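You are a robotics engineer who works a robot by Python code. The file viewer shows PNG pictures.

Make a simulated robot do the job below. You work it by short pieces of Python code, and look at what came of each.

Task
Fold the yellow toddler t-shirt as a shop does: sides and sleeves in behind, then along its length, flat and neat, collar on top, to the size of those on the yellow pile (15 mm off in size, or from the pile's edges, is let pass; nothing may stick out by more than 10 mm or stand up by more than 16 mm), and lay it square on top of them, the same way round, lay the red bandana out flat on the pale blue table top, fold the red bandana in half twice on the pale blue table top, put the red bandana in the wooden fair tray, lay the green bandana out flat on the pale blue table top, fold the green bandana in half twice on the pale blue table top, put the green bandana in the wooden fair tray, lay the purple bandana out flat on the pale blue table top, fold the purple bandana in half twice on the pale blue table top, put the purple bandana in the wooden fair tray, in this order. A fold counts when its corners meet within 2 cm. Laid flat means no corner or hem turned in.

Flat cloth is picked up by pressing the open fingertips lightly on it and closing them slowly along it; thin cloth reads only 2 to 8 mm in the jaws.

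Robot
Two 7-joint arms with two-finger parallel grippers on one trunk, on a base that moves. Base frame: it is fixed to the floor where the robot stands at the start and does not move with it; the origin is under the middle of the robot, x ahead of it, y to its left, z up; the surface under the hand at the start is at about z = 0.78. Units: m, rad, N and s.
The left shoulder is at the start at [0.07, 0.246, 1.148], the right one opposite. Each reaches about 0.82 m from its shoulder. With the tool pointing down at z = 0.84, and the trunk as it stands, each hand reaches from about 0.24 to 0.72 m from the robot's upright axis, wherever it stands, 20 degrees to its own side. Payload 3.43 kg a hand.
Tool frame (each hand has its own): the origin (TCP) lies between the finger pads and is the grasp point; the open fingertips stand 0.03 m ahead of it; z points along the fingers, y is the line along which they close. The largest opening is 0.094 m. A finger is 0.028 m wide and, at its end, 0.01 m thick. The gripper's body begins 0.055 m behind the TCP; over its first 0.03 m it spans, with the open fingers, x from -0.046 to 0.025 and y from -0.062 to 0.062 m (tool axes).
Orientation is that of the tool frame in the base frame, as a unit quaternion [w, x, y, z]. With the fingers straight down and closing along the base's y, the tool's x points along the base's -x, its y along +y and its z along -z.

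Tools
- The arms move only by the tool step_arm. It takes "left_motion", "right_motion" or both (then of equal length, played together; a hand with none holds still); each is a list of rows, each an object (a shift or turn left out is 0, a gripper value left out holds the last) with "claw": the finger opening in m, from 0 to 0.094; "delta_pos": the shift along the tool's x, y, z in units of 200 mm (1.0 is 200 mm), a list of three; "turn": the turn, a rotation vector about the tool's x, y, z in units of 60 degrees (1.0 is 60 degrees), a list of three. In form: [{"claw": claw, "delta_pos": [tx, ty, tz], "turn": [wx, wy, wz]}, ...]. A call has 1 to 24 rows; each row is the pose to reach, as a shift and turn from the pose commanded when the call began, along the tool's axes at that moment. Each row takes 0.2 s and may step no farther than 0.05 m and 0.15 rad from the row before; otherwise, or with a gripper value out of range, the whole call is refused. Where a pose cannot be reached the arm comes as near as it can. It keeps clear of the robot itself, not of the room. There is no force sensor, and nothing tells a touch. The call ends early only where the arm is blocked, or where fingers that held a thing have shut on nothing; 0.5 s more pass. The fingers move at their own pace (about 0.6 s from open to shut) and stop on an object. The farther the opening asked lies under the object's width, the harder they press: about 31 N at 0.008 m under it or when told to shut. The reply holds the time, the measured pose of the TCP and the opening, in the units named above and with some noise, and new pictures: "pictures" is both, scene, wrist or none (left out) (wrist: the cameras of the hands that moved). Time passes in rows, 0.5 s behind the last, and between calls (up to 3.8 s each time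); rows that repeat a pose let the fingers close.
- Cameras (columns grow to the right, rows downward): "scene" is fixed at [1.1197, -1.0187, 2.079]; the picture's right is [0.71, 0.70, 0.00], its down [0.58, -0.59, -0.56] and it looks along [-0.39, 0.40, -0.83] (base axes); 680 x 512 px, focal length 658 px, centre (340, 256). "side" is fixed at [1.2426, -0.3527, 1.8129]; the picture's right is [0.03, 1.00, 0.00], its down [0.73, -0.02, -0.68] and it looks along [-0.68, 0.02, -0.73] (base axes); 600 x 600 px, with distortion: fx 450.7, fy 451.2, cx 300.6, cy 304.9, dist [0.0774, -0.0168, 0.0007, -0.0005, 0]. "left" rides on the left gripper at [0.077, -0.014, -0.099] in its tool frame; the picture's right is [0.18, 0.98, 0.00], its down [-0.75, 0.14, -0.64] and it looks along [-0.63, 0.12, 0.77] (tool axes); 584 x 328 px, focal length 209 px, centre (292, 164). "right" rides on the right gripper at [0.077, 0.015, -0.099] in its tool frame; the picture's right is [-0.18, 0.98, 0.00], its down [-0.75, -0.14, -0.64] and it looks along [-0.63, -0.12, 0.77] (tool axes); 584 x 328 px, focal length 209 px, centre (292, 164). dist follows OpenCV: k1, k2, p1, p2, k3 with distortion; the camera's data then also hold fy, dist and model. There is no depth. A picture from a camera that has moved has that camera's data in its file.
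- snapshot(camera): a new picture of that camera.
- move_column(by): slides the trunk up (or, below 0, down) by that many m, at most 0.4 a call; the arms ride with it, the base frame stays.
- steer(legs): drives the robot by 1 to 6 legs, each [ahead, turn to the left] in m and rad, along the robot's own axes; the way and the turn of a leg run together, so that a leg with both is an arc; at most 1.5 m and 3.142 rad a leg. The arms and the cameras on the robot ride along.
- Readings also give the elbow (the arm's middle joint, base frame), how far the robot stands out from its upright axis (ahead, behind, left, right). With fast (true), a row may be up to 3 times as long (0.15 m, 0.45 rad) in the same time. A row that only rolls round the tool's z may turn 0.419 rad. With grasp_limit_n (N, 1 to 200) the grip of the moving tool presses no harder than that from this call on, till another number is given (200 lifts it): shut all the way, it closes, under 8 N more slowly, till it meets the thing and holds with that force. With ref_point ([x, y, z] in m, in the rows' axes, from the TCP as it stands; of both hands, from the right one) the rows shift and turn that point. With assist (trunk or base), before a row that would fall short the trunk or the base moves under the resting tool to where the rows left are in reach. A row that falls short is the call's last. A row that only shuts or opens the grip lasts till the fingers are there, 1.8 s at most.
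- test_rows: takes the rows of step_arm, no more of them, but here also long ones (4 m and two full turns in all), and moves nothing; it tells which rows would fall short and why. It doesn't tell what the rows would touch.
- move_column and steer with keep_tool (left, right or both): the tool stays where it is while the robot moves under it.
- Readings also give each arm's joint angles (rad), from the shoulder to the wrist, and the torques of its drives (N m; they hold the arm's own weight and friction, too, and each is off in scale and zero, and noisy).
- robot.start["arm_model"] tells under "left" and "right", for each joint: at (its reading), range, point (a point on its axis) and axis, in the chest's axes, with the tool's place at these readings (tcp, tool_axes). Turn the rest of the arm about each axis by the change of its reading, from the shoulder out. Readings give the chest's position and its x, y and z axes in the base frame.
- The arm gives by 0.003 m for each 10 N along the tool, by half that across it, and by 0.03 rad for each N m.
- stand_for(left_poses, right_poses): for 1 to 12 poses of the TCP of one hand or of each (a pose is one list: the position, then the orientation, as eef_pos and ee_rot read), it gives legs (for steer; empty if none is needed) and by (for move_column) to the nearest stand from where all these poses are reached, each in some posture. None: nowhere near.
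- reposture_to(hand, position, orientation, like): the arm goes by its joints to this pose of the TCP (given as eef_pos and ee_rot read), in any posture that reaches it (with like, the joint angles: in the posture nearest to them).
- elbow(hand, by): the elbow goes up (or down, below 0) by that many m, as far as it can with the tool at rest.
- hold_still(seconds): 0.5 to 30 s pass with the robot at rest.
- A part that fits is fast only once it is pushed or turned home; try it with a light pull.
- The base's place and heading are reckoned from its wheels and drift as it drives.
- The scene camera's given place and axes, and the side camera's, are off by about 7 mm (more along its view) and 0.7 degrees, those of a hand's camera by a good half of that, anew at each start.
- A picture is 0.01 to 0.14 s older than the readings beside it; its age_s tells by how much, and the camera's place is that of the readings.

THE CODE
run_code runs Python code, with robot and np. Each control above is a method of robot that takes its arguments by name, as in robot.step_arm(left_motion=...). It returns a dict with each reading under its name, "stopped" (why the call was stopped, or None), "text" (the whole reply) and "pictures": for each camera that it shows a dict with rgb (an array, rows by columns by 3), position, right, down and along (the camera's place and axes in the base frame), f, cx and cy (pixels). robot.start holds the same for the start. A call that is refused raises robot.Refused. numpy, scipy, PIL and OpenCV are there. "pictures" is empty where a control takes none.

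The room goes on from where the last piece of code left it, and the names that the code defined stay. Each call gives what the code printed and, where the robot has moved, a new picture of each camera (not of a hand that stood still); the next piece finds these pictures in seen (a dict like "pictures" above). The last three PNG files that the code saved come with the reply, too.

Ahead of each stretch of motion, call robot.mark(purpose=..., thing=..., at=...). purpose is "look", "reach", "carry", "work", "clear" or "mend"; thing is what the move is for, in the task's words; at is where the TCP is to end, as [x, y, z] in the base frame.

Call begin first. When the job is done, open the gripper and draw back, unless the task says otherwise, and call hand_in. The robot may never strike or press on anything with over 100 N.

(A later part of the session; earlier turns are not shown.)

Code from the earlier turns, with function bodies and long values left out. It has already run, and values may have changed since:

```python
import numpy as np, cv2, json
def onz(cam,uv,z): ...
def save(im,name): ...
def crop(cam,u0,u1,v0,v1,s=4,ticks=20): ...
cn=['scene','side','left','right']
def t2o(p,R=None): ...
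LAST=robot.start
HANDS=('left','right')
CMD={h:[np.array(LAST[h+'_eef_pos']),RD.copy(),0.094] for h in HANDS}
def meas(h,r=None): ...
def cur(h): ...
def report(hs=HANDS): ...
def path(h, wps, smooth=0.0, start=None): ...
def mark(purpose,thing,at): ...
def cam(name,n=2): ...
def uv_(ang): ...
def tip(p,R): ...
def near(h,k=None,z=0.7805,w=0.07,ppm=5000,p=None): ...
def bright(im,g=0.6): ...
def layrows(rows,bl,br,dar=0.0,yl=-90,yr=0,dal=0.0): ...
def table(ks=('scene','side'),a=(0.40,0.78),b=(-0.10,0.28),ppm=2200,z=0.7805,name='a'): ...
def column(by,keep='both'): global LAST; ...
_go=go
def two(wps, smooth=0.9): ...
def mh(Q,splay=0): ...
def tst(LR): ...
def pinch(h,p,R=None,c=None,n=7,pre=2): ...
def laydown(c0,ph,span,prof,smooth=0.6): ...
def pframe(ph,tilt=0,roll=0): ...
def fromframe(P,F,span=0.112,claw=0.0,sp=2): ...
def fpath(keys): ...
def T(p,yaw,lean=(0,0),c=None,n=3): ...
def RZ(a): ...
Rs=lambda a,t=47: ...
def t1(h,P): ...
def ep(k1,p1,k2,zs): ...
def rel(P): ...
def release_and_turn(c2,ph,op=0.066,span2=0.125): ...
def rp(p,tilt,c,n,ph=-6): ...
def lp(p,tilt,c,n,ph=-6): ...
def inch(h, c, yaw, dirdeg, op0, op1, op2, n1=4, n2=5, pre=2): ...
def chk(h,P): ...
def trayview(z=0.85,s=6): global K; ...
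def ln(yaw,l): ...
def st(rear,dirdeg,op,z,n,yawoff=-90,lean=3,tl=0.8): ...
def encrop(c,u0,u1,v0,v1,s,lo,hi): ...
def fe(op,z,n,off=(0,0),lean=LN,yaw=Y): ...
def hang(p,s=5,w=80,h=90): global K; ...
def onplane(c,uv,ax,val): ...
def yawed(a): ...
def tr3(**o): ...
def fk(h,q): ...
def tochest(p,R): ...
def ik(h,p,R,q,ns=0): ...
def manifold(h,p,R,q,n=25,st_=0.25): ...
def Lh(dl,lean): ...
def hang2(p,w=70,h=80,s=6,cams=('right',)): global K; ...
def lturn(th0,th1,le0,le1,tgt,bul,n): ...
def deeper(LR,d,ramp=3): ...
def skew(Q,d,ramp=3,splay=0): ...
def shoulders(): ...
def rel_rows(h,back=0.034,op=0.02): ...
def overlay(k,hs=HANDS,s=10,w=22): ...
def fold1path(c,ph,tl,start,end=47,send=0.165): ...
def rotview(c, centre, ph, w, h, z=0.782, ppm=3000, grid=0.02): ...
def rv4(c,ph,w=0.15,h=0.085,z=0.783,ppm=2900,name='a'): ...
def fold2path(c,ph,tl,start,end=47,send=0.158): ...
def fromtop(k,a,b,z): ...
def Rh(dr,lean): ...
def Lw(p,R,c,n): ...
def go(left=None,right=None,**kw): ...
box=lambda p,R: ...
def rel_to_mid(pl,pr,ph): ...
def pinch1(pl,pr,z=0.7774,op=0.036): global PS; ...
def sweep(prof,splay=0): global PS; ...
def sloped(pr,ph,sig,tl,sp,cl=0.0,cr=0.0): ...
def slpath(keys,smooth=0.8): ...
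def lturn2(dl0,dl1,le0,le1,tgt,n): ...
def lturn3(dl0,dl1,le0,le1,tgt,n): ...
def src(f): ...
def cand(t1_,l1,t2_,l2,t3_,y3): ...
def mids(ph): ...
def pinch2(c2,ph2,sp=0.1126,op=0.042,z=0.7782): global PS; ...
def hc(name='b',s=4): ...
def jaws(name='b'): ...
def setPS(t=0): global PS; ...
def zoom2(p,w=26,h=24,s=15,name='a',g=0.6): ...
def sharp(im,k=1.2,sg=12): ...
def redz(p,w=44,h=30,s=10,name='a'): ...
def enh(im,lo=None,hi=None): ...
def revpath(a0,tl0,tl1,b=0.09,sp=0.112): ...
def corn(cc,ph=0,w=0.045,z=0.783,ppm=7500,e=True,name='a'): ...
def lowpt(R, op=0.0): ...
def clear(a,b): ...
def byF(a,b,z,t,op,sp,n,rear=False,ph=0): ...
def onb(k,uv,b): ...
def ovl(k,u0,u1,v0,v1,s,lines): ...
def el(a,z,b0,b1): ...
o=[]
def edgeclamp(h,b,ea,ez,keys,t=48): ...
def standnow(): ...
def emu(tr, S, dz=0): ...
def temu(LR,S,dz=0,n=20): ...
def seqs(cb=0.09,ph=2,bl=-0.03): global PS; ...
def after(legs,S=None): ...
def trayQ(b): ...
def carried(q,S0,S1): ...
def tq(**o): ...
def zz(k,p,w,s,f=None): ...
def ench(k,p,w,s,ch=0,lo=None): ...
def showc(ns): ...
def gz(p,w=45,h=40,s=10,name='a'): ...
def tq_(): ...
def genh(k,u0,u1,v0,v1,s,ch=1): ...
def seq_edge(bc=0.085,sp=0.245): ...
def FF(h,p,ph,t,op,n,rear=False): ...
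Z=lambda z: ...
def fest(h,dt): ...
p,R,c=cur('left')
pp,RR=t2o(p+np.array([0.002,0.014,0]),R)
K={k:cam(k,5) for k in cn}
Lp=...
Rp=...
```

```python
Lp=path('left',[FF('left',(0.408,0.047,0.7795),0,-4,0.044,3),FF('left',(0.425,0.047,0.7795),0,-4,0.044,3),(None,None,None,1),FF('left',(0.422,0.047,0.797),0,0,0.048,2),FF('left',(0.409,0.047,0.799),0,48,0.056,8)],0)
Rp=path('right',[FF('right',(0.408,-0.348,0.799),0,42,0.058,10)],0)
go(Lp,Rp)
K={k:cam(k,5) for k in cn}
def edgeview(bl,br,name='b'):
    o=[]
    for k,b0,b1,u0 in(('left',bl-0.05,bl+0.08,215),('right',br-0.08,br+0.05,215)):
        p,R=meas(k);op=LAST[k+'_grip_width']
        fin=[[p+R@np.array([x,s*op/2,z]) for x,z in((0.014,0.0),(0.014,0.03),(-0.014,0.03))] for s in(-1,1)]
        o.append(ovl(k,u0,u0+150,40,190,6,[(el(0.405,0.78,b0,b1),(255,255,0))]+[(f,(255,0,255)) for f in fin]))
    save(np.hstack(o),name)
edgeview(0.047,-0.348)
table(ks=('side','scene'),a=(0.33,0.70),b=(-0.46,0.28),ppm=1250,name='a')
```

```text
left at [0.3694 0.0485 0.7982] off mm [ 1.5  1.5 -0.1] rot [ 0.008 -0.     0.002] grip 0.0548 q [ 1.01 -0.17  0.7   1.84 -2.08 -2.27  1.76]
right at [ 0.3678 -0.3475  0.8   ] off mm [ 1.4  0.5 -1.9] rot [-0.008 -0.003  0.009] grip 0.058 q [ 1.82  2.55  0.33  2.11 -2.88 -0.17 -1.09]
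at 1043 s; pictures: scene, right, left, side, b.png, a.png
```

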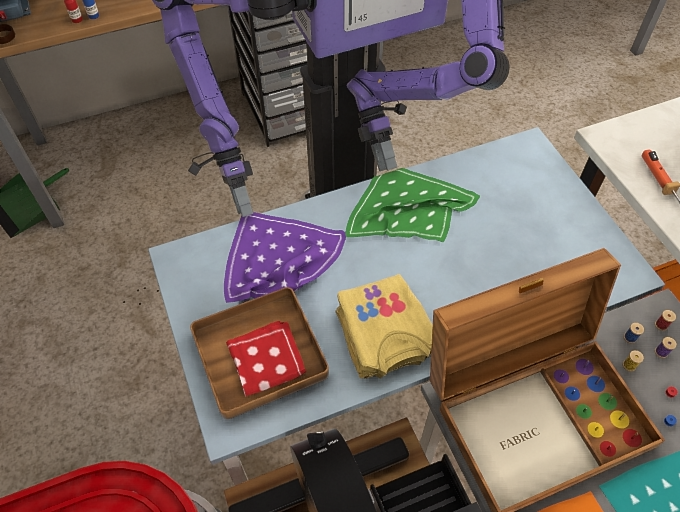

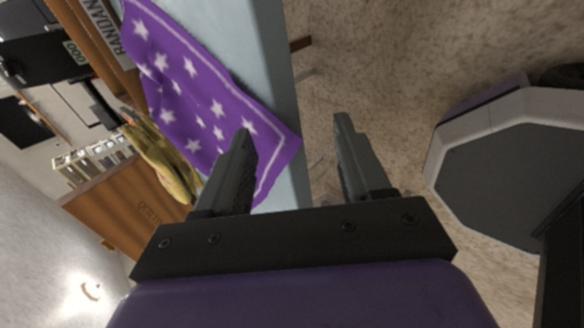

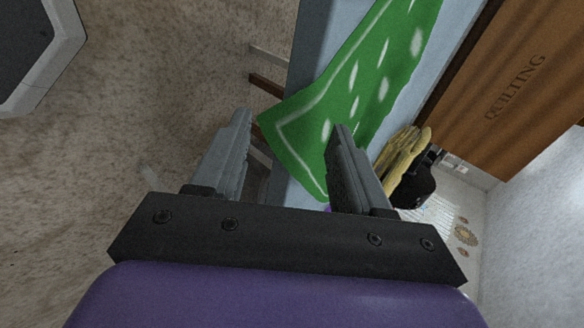

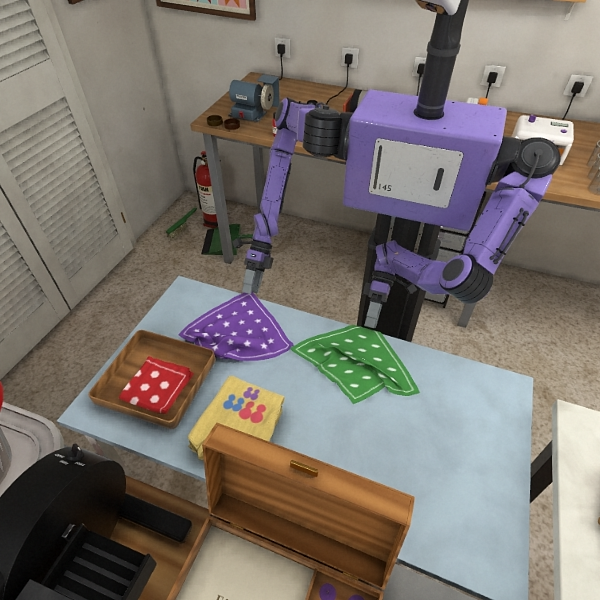

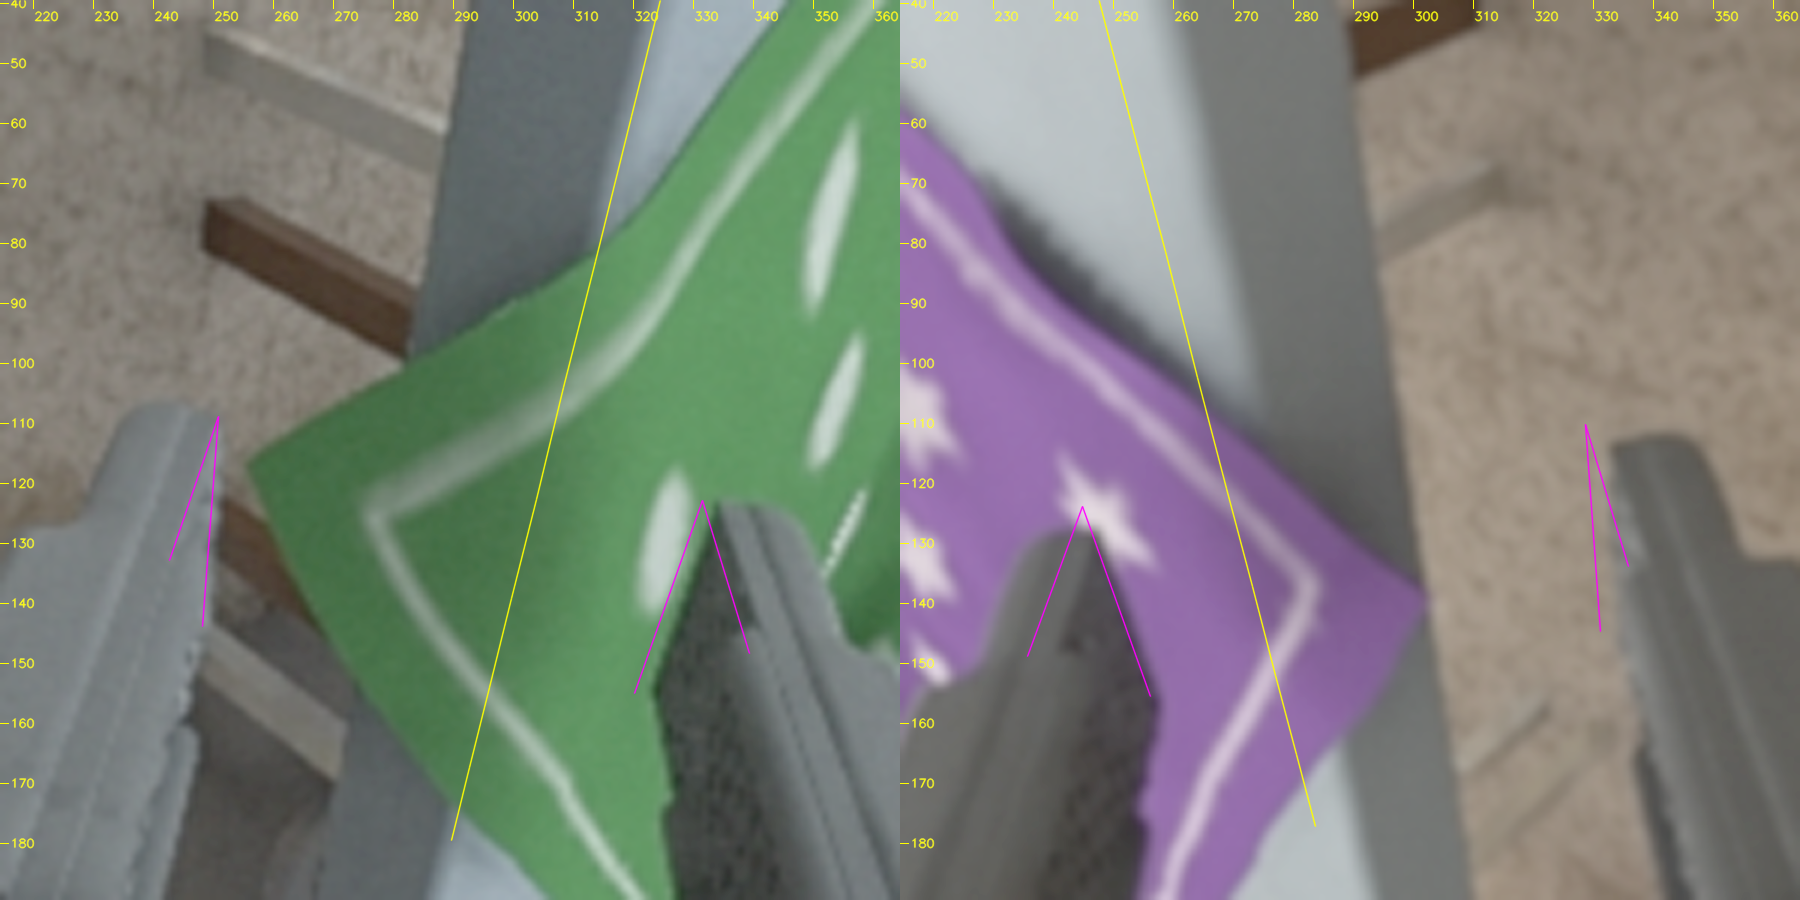

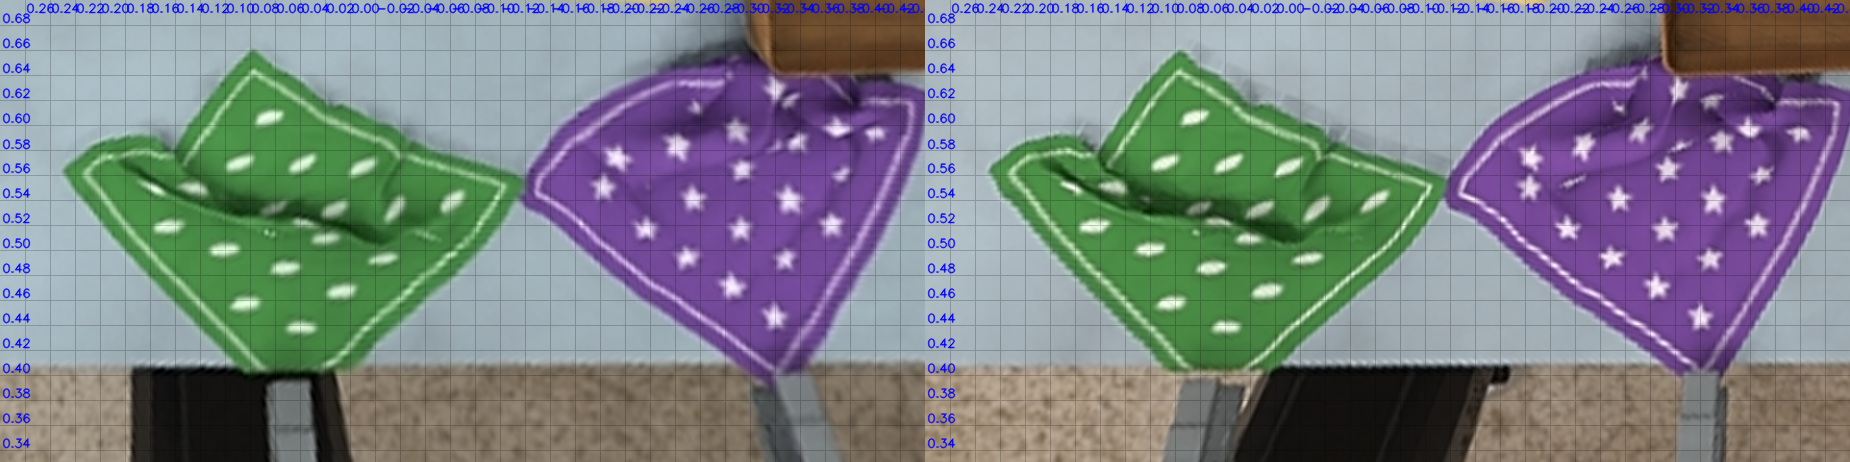

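```python
print('left tip',onb('left',(255,116.5),0.048),onb('left',(255,116.5),0.052),'stripe',onb('left',(276,124),0.048))
print('right tip',onb('right',(302,139),-0.346),onb('right',(302,139),-0.35))
for k,uv in(('left',(320.5,45)),('left',(314,77)),('left',(287,186)),('right',(260,45)),('right',(274,105)),('right',(291,178))):print(k,[np.round(onz(K[k],np.array(uv,float),z),4) for z in(0.78,0.777)])
print([np.round(onz(K[k],np.array(uv,float),0.78),4) for k,uv in(('left',(312,82)),('left',(291,175)),('right',(275,111)),('right',(287,164)))])
```

```text
left tip [0.3883 0.048  0.7462] [0.3831 0.052  0.7519] stripe [0.3947 0.048  0.7628]
right tip [ 0.3778 -0.346   0.7761] [ 0.3733 -0.35    0.7805]
left [array([0.4016, 0.1059, 0.78  ]), array([0.4062, 0.1051, 0.777 ])]
left [array([0.4029, 0.088 , 0.78  ]), array([0.4075, 0.0865, 0.777 ])]
left [array([ 0.4022, -0.0089,  0.78  ]), array([ 0.4068, -0.0143,  0.777 ])]
right [array([ 0.3953, -0.4062,  0.78  ]), array([ 0.3991, -0.4055,  0.777 ])]
right [array([ 0.3953, -0.3703,  0.78  ]), array([ 0.3991, -0.3684,  0.777 ])]
right [array([ 0.3953, -0.3028,  0.78  ]), array([ 0.3991, -0.2984,  0.777 ])]
[array([0.402, 0.085, 0.78 ]), array([0.4043, 0.0036, 0.78  ]), array([ 0.3957, -0.3659,  0.78  ]), array([ 0.3963, -0.3183,  0.78  ])]
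at 1043 s; pictures: none, as the robot has not moved
```

```python
Lp=path('left',[FF('left',(0.407,0.046,0.792),0,48,0.08,3),FF('left',(0.407,0.046,0.7775),0,48,0.08,2),FF('left',(0.445,0.046,0.7775),0,48,0.08,5),(None,None,None,1),FF('left',(0.443,0.046,0.790),0,48,0.08,2),FF('left',(0.415,0.046,0.797),0,48,0.07,2)],0)
Rp=edgeclamp('right',-0.344,0.398,0.7792,[(-0.007,-0.025,0.056,4),(-0.007,-0.012,0.035,3),(-0.0035,0,0.015,4),(-0.003,0.002,0,3),(-0.003,0.002,0,1)],t=42)
print(t1('left',Lp),t1('right',Rp))
go(Lp,Rp)
K={k:cam(k,5) for k in cn};edgeview(0.047,-0.348)
table(ks=('side','scene'),a=(0.33,0.70),b=(-0.46,0.28),ppm=1250,name='a')
```

```text
every row is in reach every row is in reach
left at [0.3707 0.048  0.7911] off mm [1.4 2.  0. ] rot [ 0.006 -0.002  0.002] grip 0.0699 q [ 1.   -0.18  0.68  1.8  -2.09 -2.24  1.75]
right at [ 0.3775 -0.3429  0.8044] off mm [2.6 1.1 0.9] rot [-0.006 -0.02   0.009] grip 0.002 q [ 1.85  2.57  0.33  2.12 -2.79 -0.19 -1.18]
at 1046 s; pictures: scene, right, left, side, b.png, a.png
```

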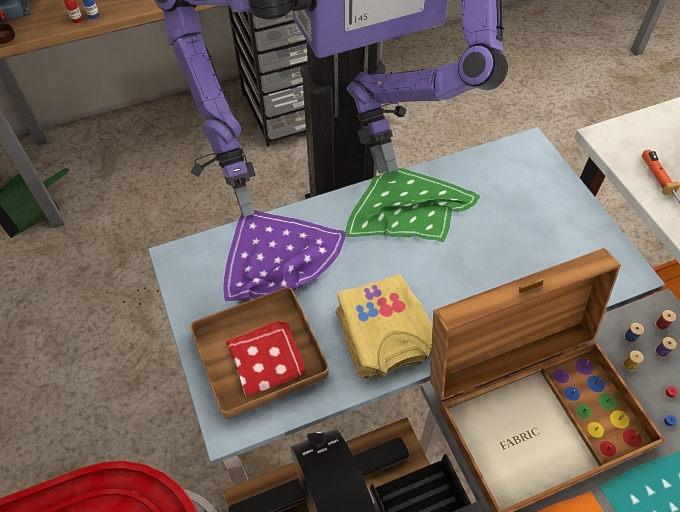

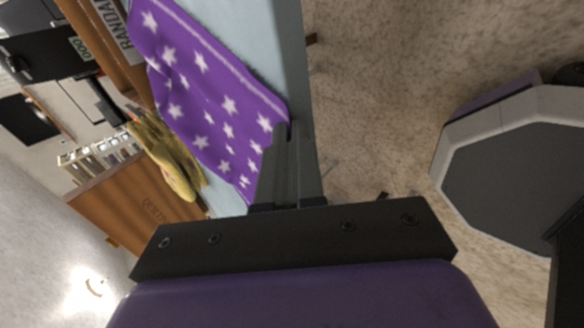

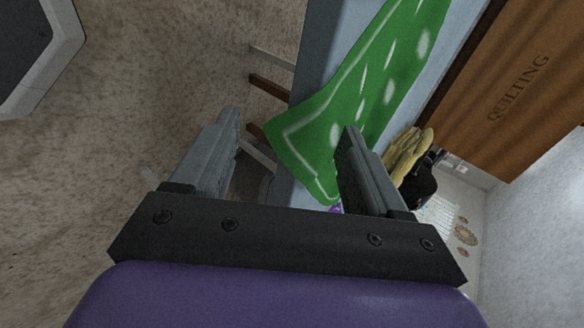

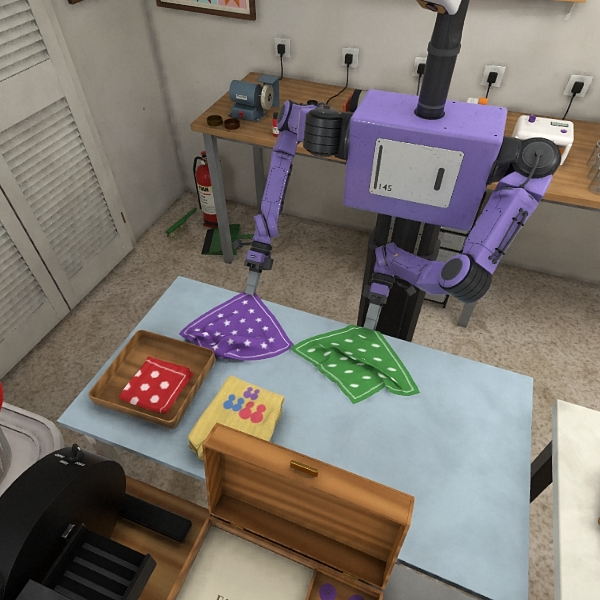

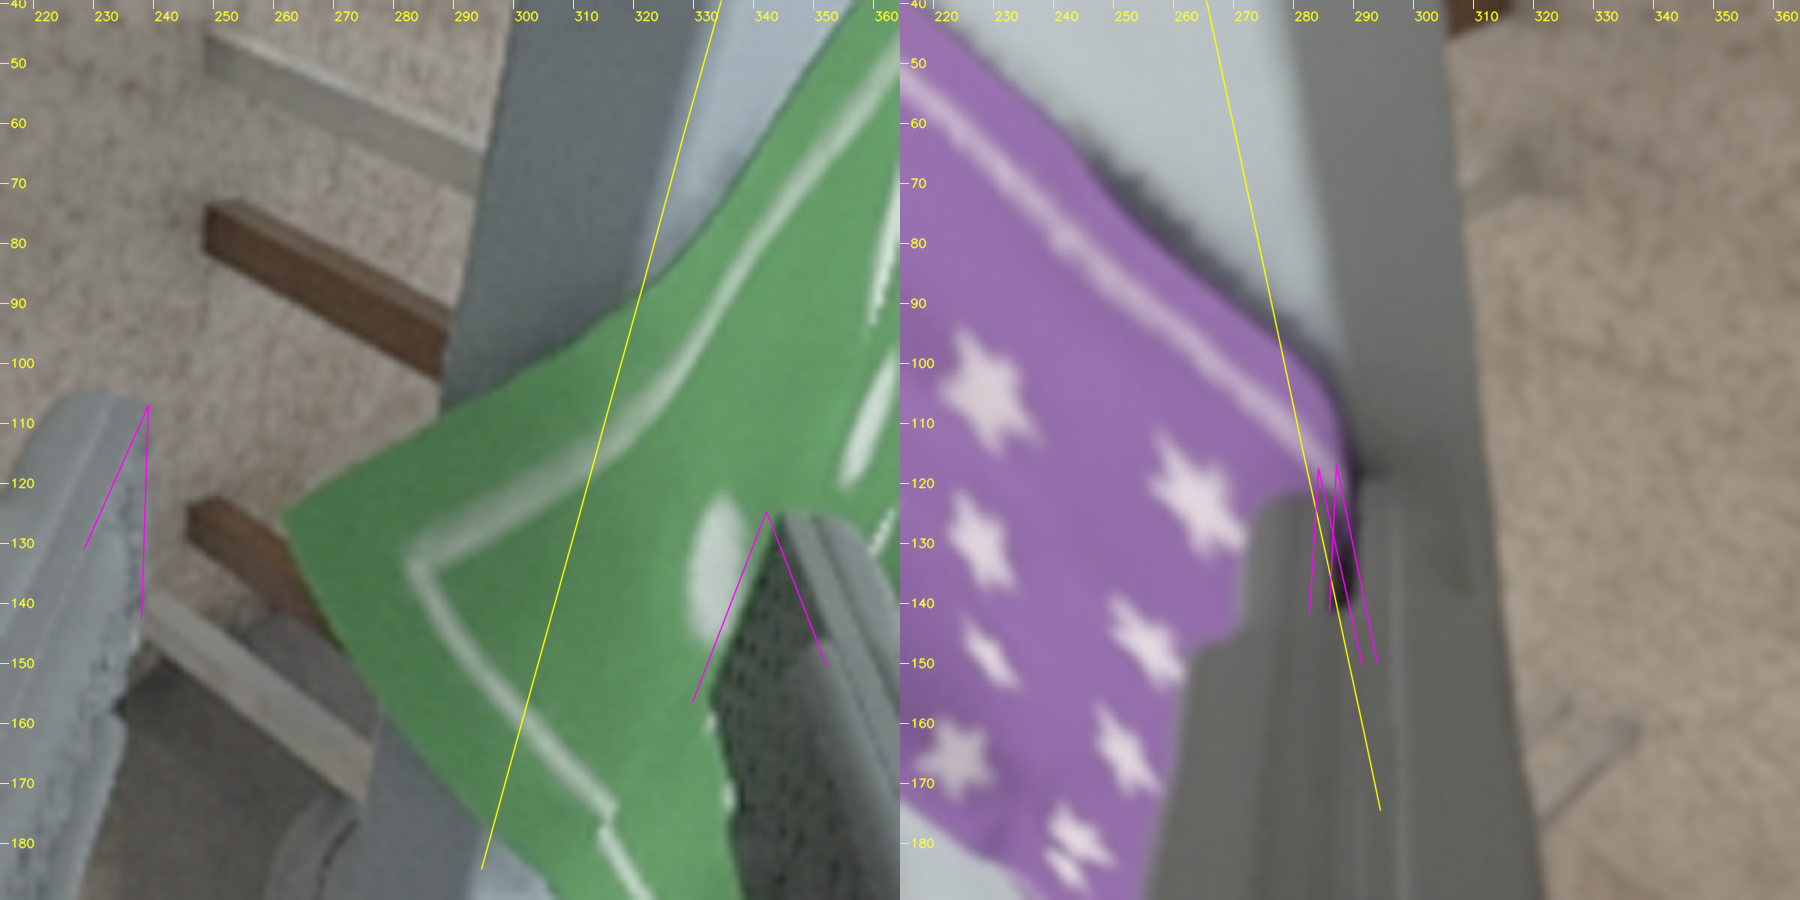

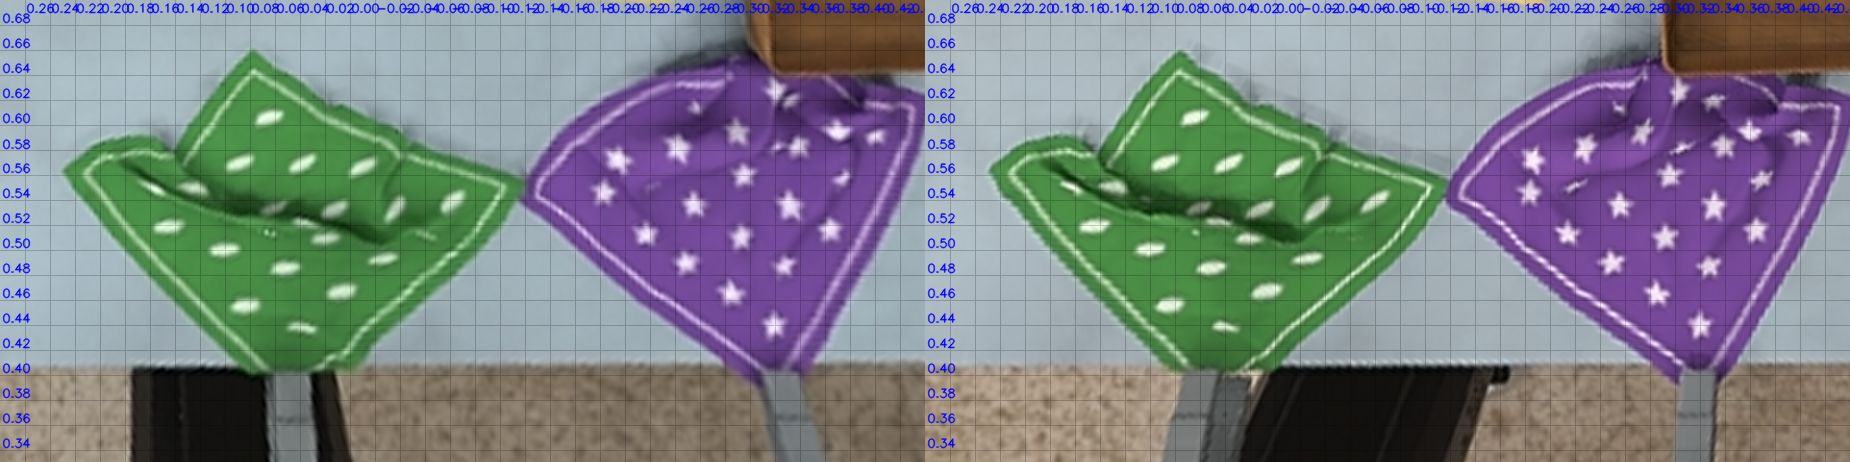

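```python
Lp=path('left',[FF('left',(0.44,0.035,0.84),0,38,0.04,3),T((0.52,-0.04,0.84),-95,(14,0),0.01,5),T((0.558,-0.09,0.805),-108,(0,0),0.0,4)],0.6)
for tg,ph,t in[((0.47,-0.372,0.803),0,30),((0.47,-0.372,0.803),10,25),((0.47,-0.372,0.803),15,35)]:
    Rp=path('right',[FF('right',(0.405,-0.345,0.80),0,41,0.0,3),FF('right',tg,ph,t,0.0,7)],0.5)
    Rq=path('right',[FF('right',np.array(tg)+[-0.012,-0.04,0],ph,t,0.0,3)],0,start=Rp[-1])
    print(t1('right',Rp+Rq)[:200])
print(chk('left',Lp),t1('left',Lp))
```

```text
every row is in reach
every row is in reach
every row is in reach
[0.026 0.086] every row is in reach
at 1046 s; pictures: scene, side
```

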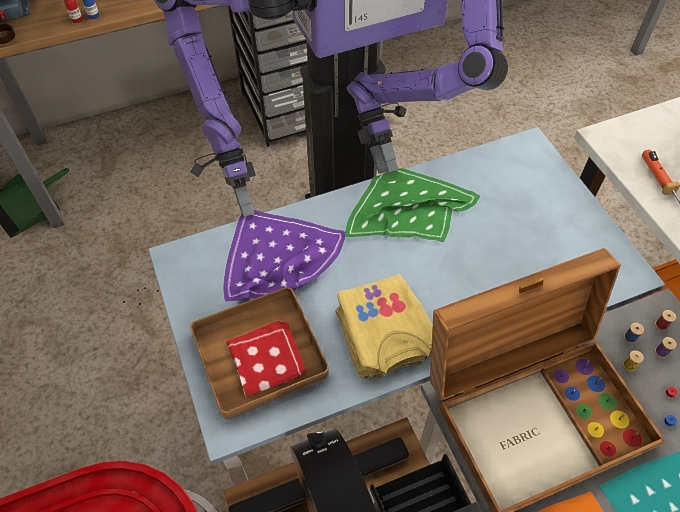

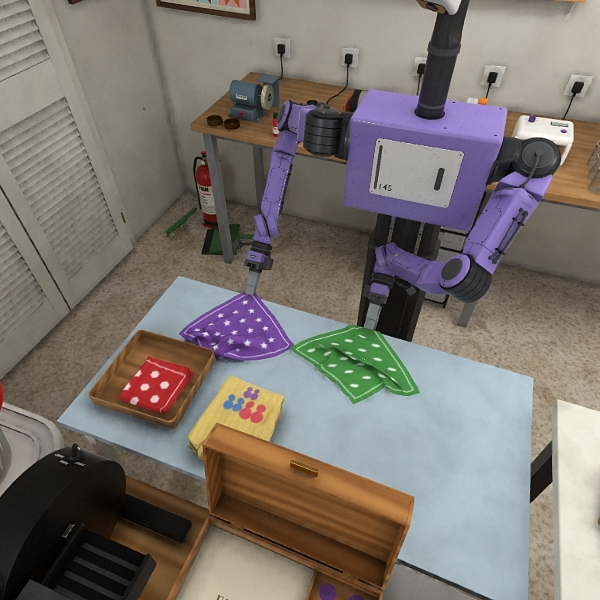

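```python
Lp=Lp+path('left',[T((0.557,-0.092,0.783),-110,(0,0),0.0,2),T((0.557,-0.092,0.772),-110,(0,0),0.0,2)],0,start=Lp[-1])
Rp=path('right',[(None,None,None,5),FF('right',(0.405,-0.345,0.80),0,41,0.0,3),FF('right',(0.445,-0.364,0.80),15,35,0.0,8)],0.5)
print(tst((Lp,Rp)))
mark('mend','purple bandana',Rp[-1][0]);_go(Lp,Rp)
t0={k:np.array(LAST[k]) for k in LAST if 'torq' in k}
K={k:cam(k,4) for k in cn}
save(np.hstack([bright(crop(K[h],190,400,50,210,4,10)) for h in HANDS]),'b')
table(ks=('side','scene'),a=(0.36,0.70),b=(-0.46,0.0),ppm=2000,name='a')
```

```text
every row is in reach
left at [ 0.5589 -0.0903  0.811 ] off mm [1.9 1.7 9. ] rot [ 0.002 -0.007  0.002] grip 0.0 q [ 1.08 -0.32  1.31  0.86 -1.47 -1.43 -0.22]
right at [ 0.4302 -0.3667  0.8226] off mm [ 1.8  1.8 -2. ] rot [-0.012 -0.005  0.005] grip 0.0017 q [ 1.64  2.04  0.55  2.07 -2.42 -0.21 -1.22]
at 1051 s; pictures: scene, right, left, side, b.png, a.png
```

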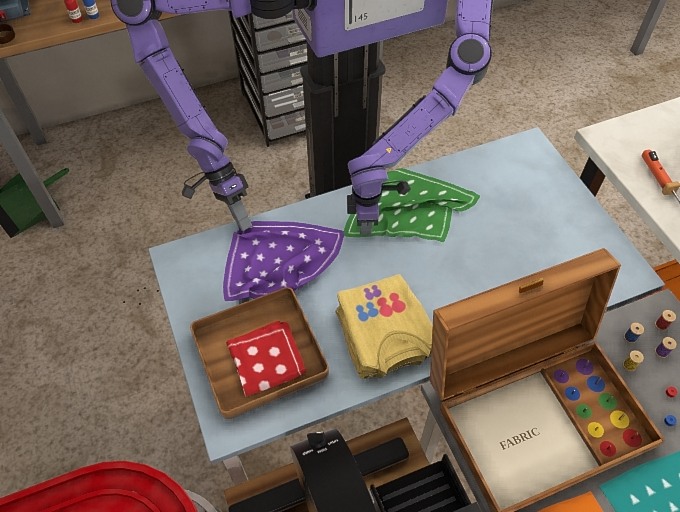

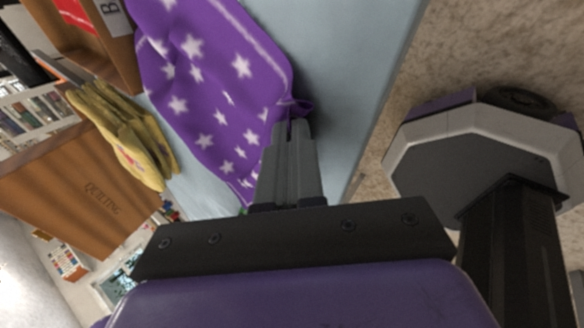

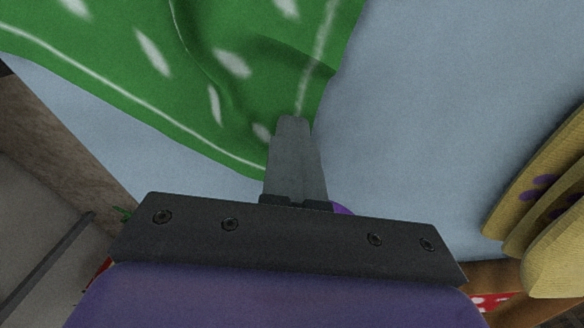

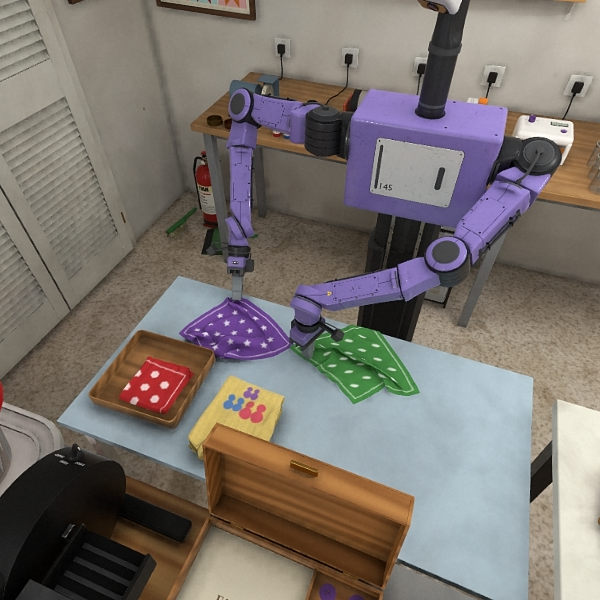

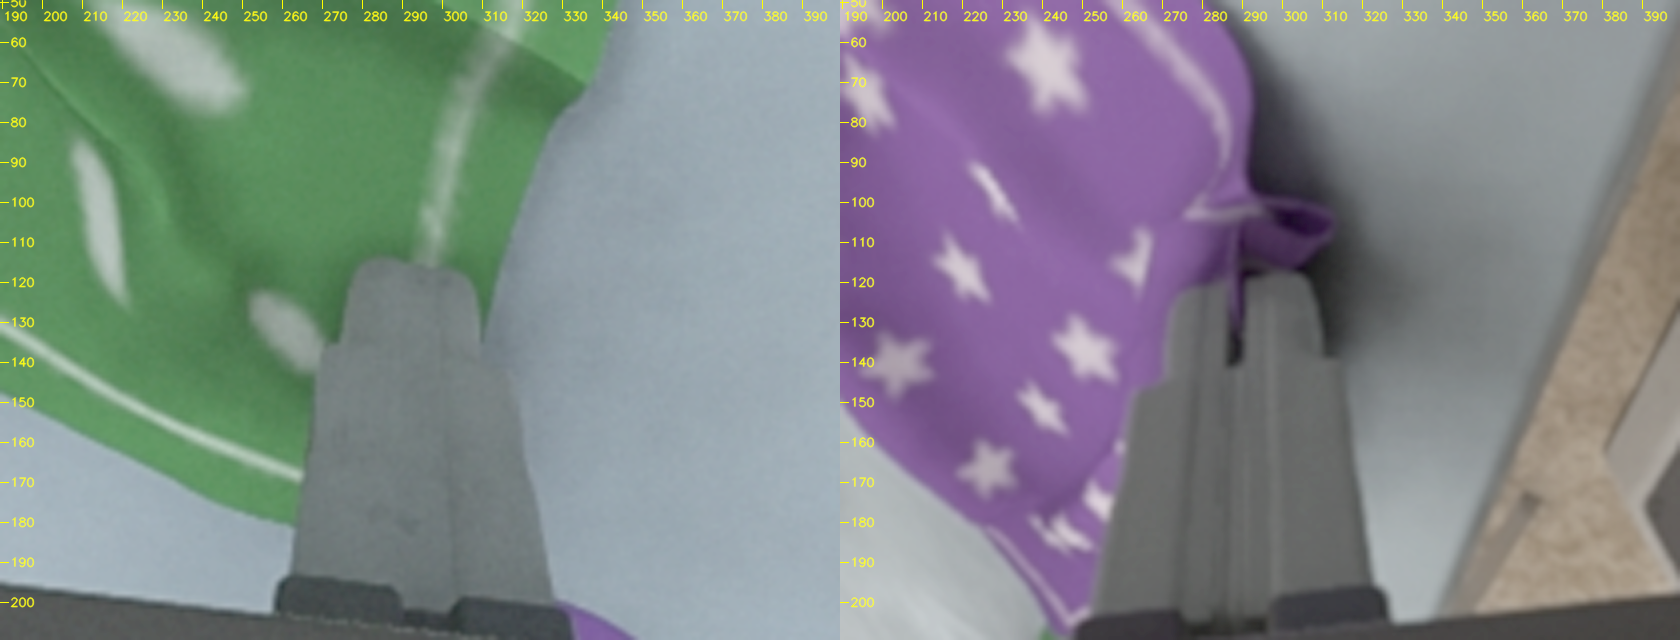

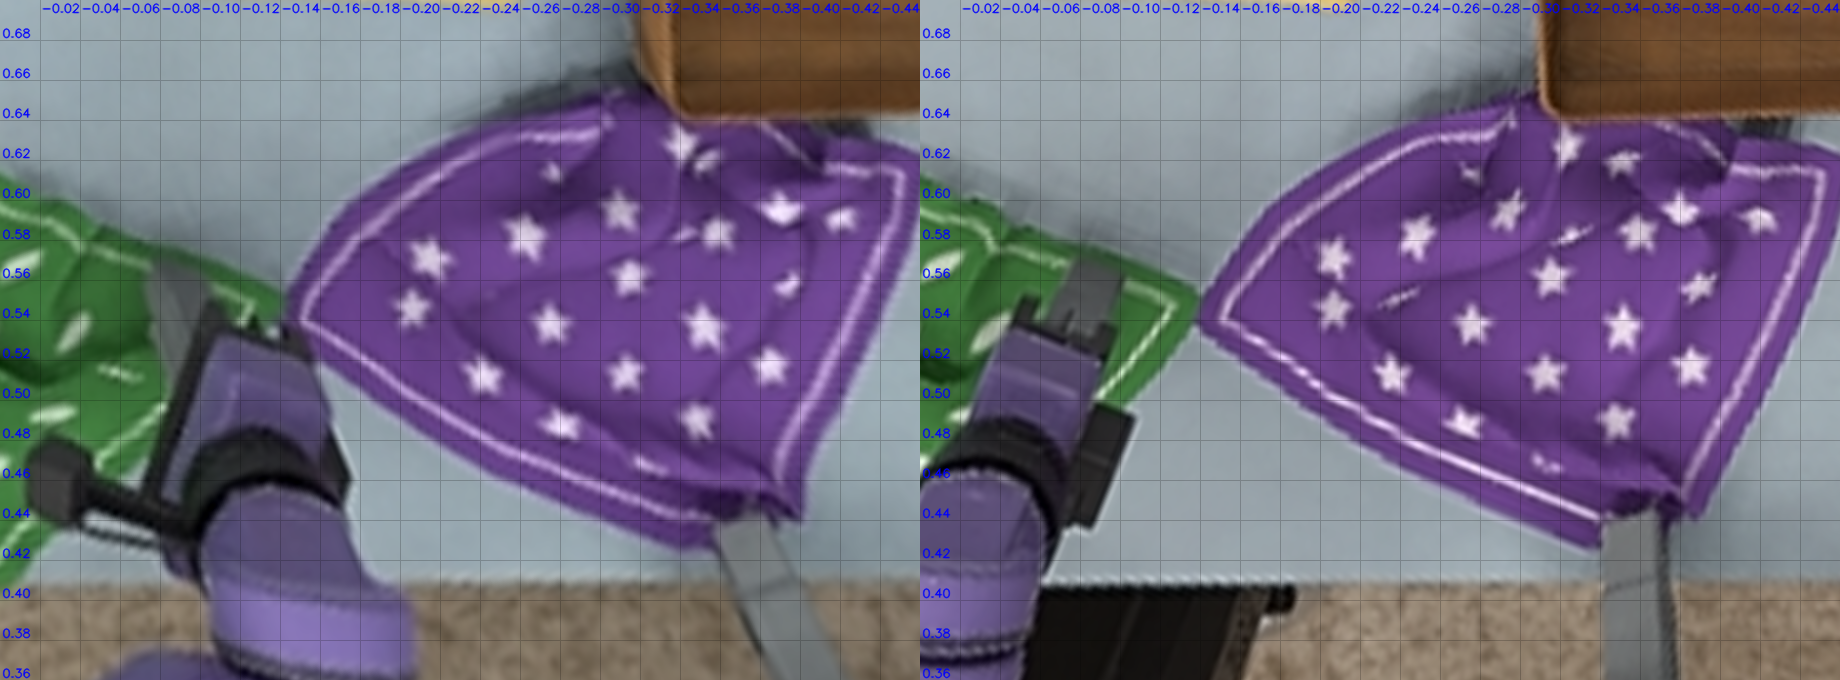

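```python
Rp=path('right',[FF('right',(0.428,-0.398,0.80),15,35,0.0,6)],0)
print(t1('right',Rp));_go(right=Rp)
def fboth():
    for h in HANDS: print(h,fest(h,np.array(LAST[h+'_joint torques'])-t0[h+'_joint torques'])[0],np.round((meas(h)[0]-cur(h)[0])*1e3,1))
fboth()
K={k:cam(k,4) for k in cn}
save(np.hstack([bright(crop(K[h],190,400,50,210,4,10)) for h in HANDS]),'b')
table(ks=('side','scene'),a=(0.36,0.70),b=(-0.46,0.0),ppm=2000,name='a')
```

```text
every row is in reach
right at [ 0.416  -0.3978  0.8236] off mm [ 4.6  4.7 -1. ] rot [-0.001 -0.011  0.008] grip 0.0017 q [ 1.38  1.97  0.72  2.   -2.37 -0.02 -1.28]
left [ 0.   5.  -2.2] [ 1.  -0.3  9. ]
right [-12.  -11.2  12.7] [ 4.6  4.7 -1. ]
at 1052 s; pictures: scene, right, side, b.png, a.png
```

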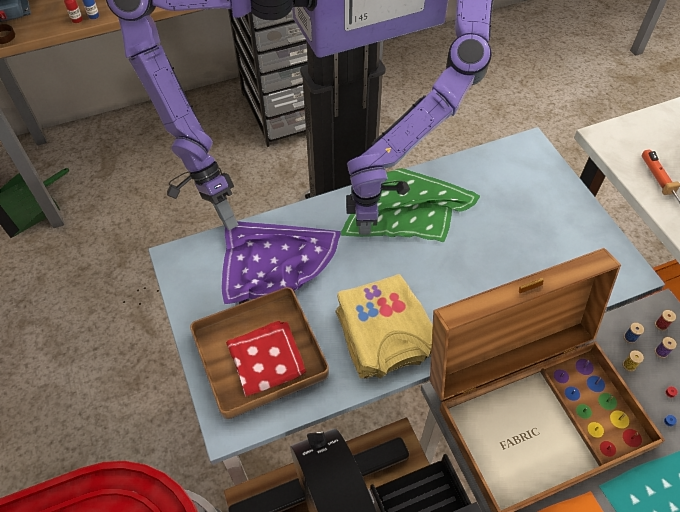

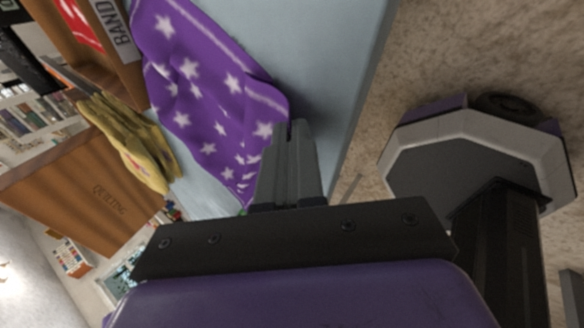

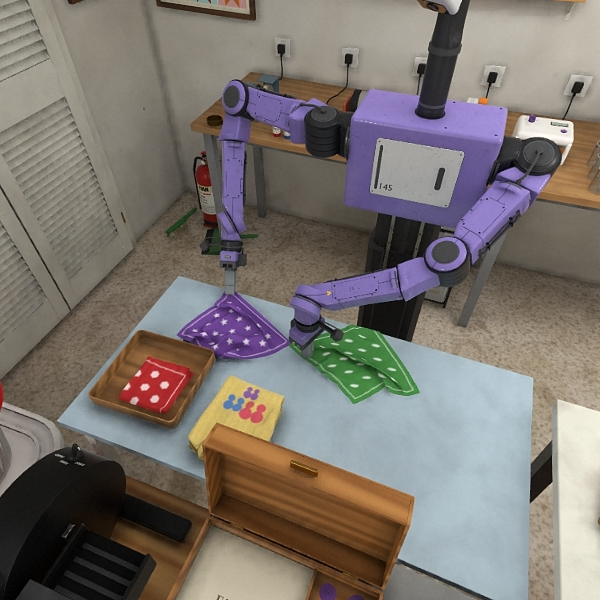

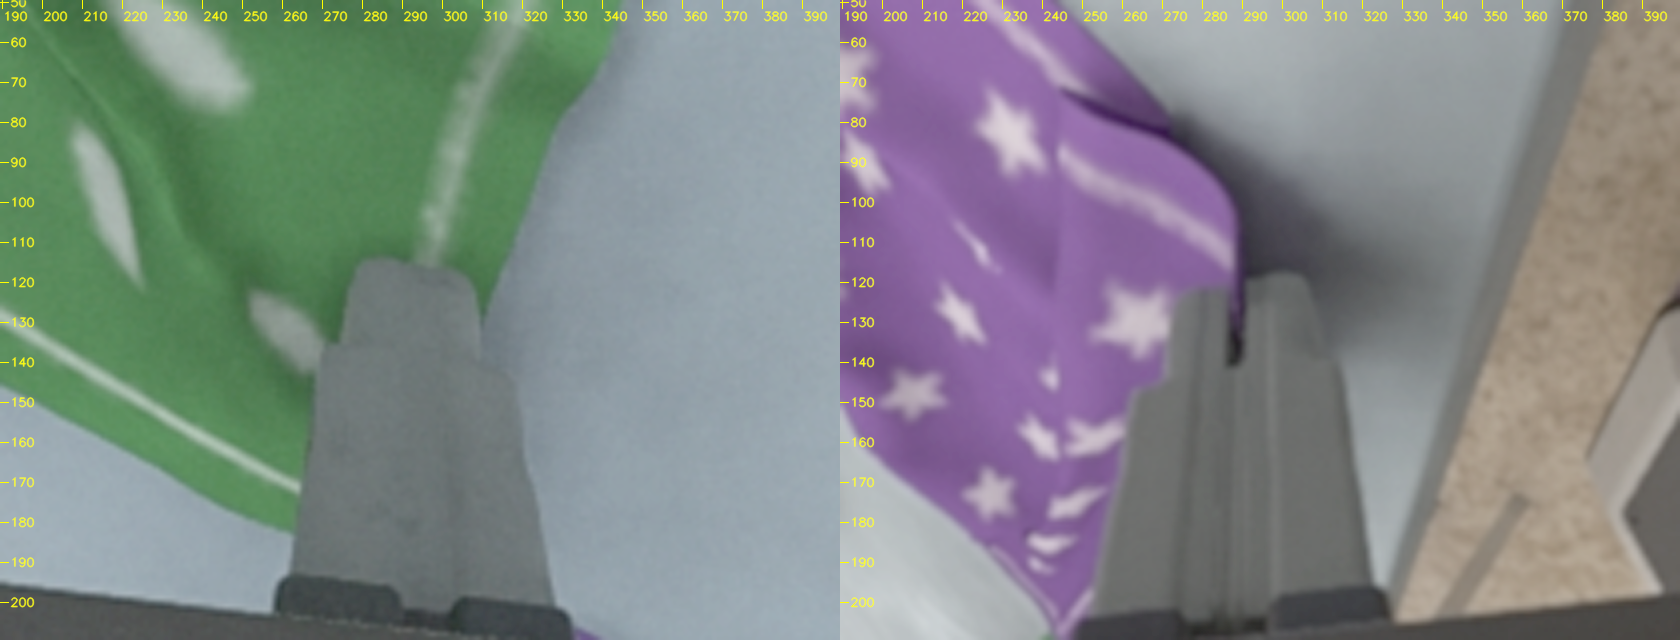

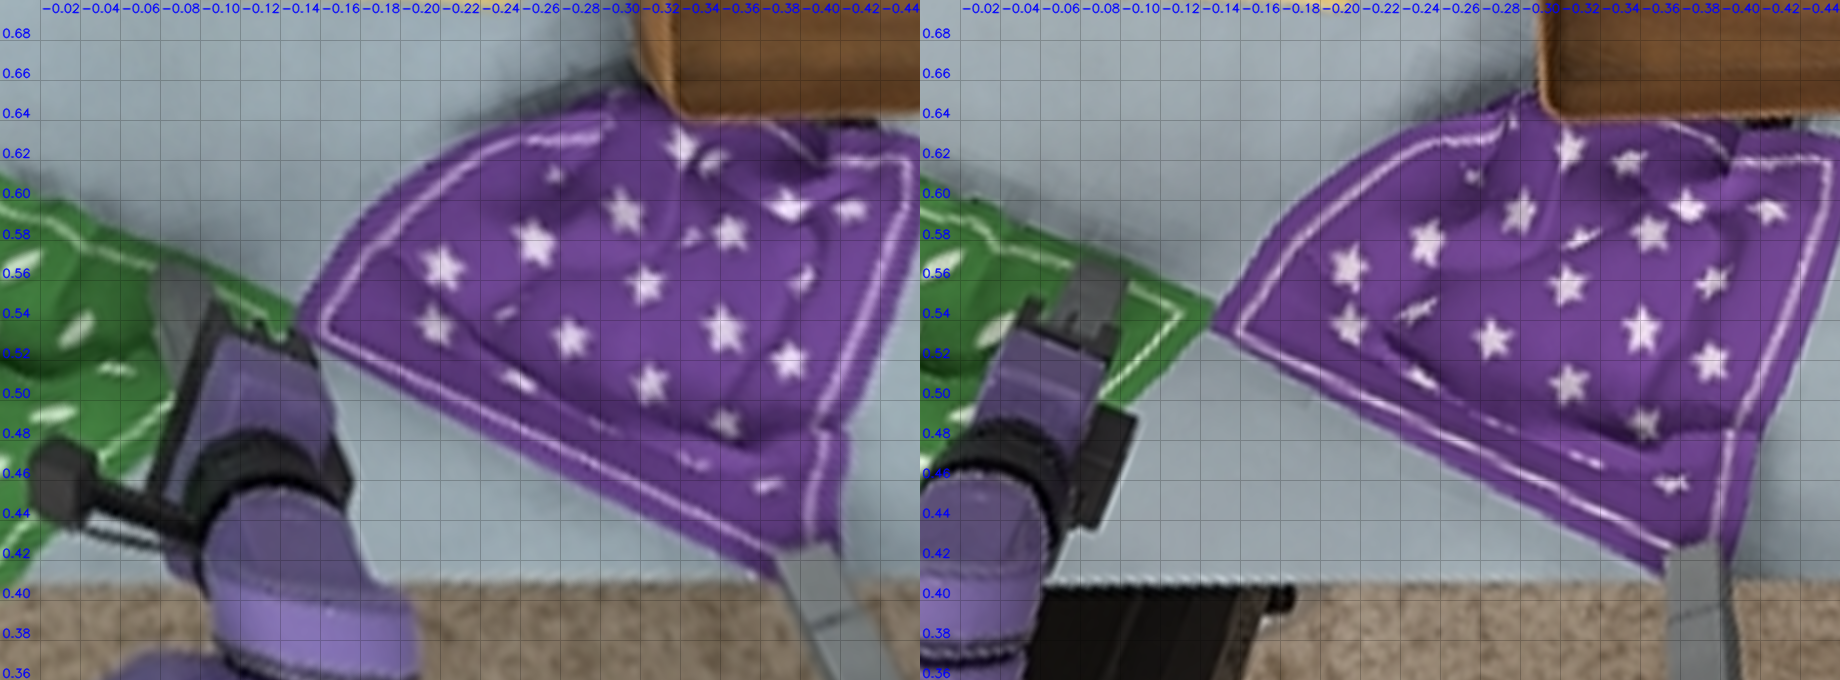

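```python
Rp=path('right',[FF('right',(0.4235,-0.408,0.80),15,35,0.0,2)],0)
print(t1('right',Rp));_go(right=Rp);fboth()
K={k:cam(k,4) for k in cn}
save(np.hstack([bright(crop(K[h],190,400,50,210,4,10)) for h in HANDS]),'b')
gz([0.54,-0.145,0.785],w=26,h=20,s=16,name='a')
```

```text
every row is in reach
right at [ 0.4118 -0.4055  0.8235] off mm [ 4.9  6.9 -1.1] rot [ 0.003 -0.014  0.012] grip 0.0017 q [ 1.3   1.95  0.77  1.98 -2.37  0.04 -1.29]
left [ 4.2  8.9 -2. ] [-0.7 -3.   9.1]
right [-16.5 -17.   17. ] [ 4.9  6.9 -1.1]
at 1053 s; pictures: scene, right, side, b.png, a.png
```

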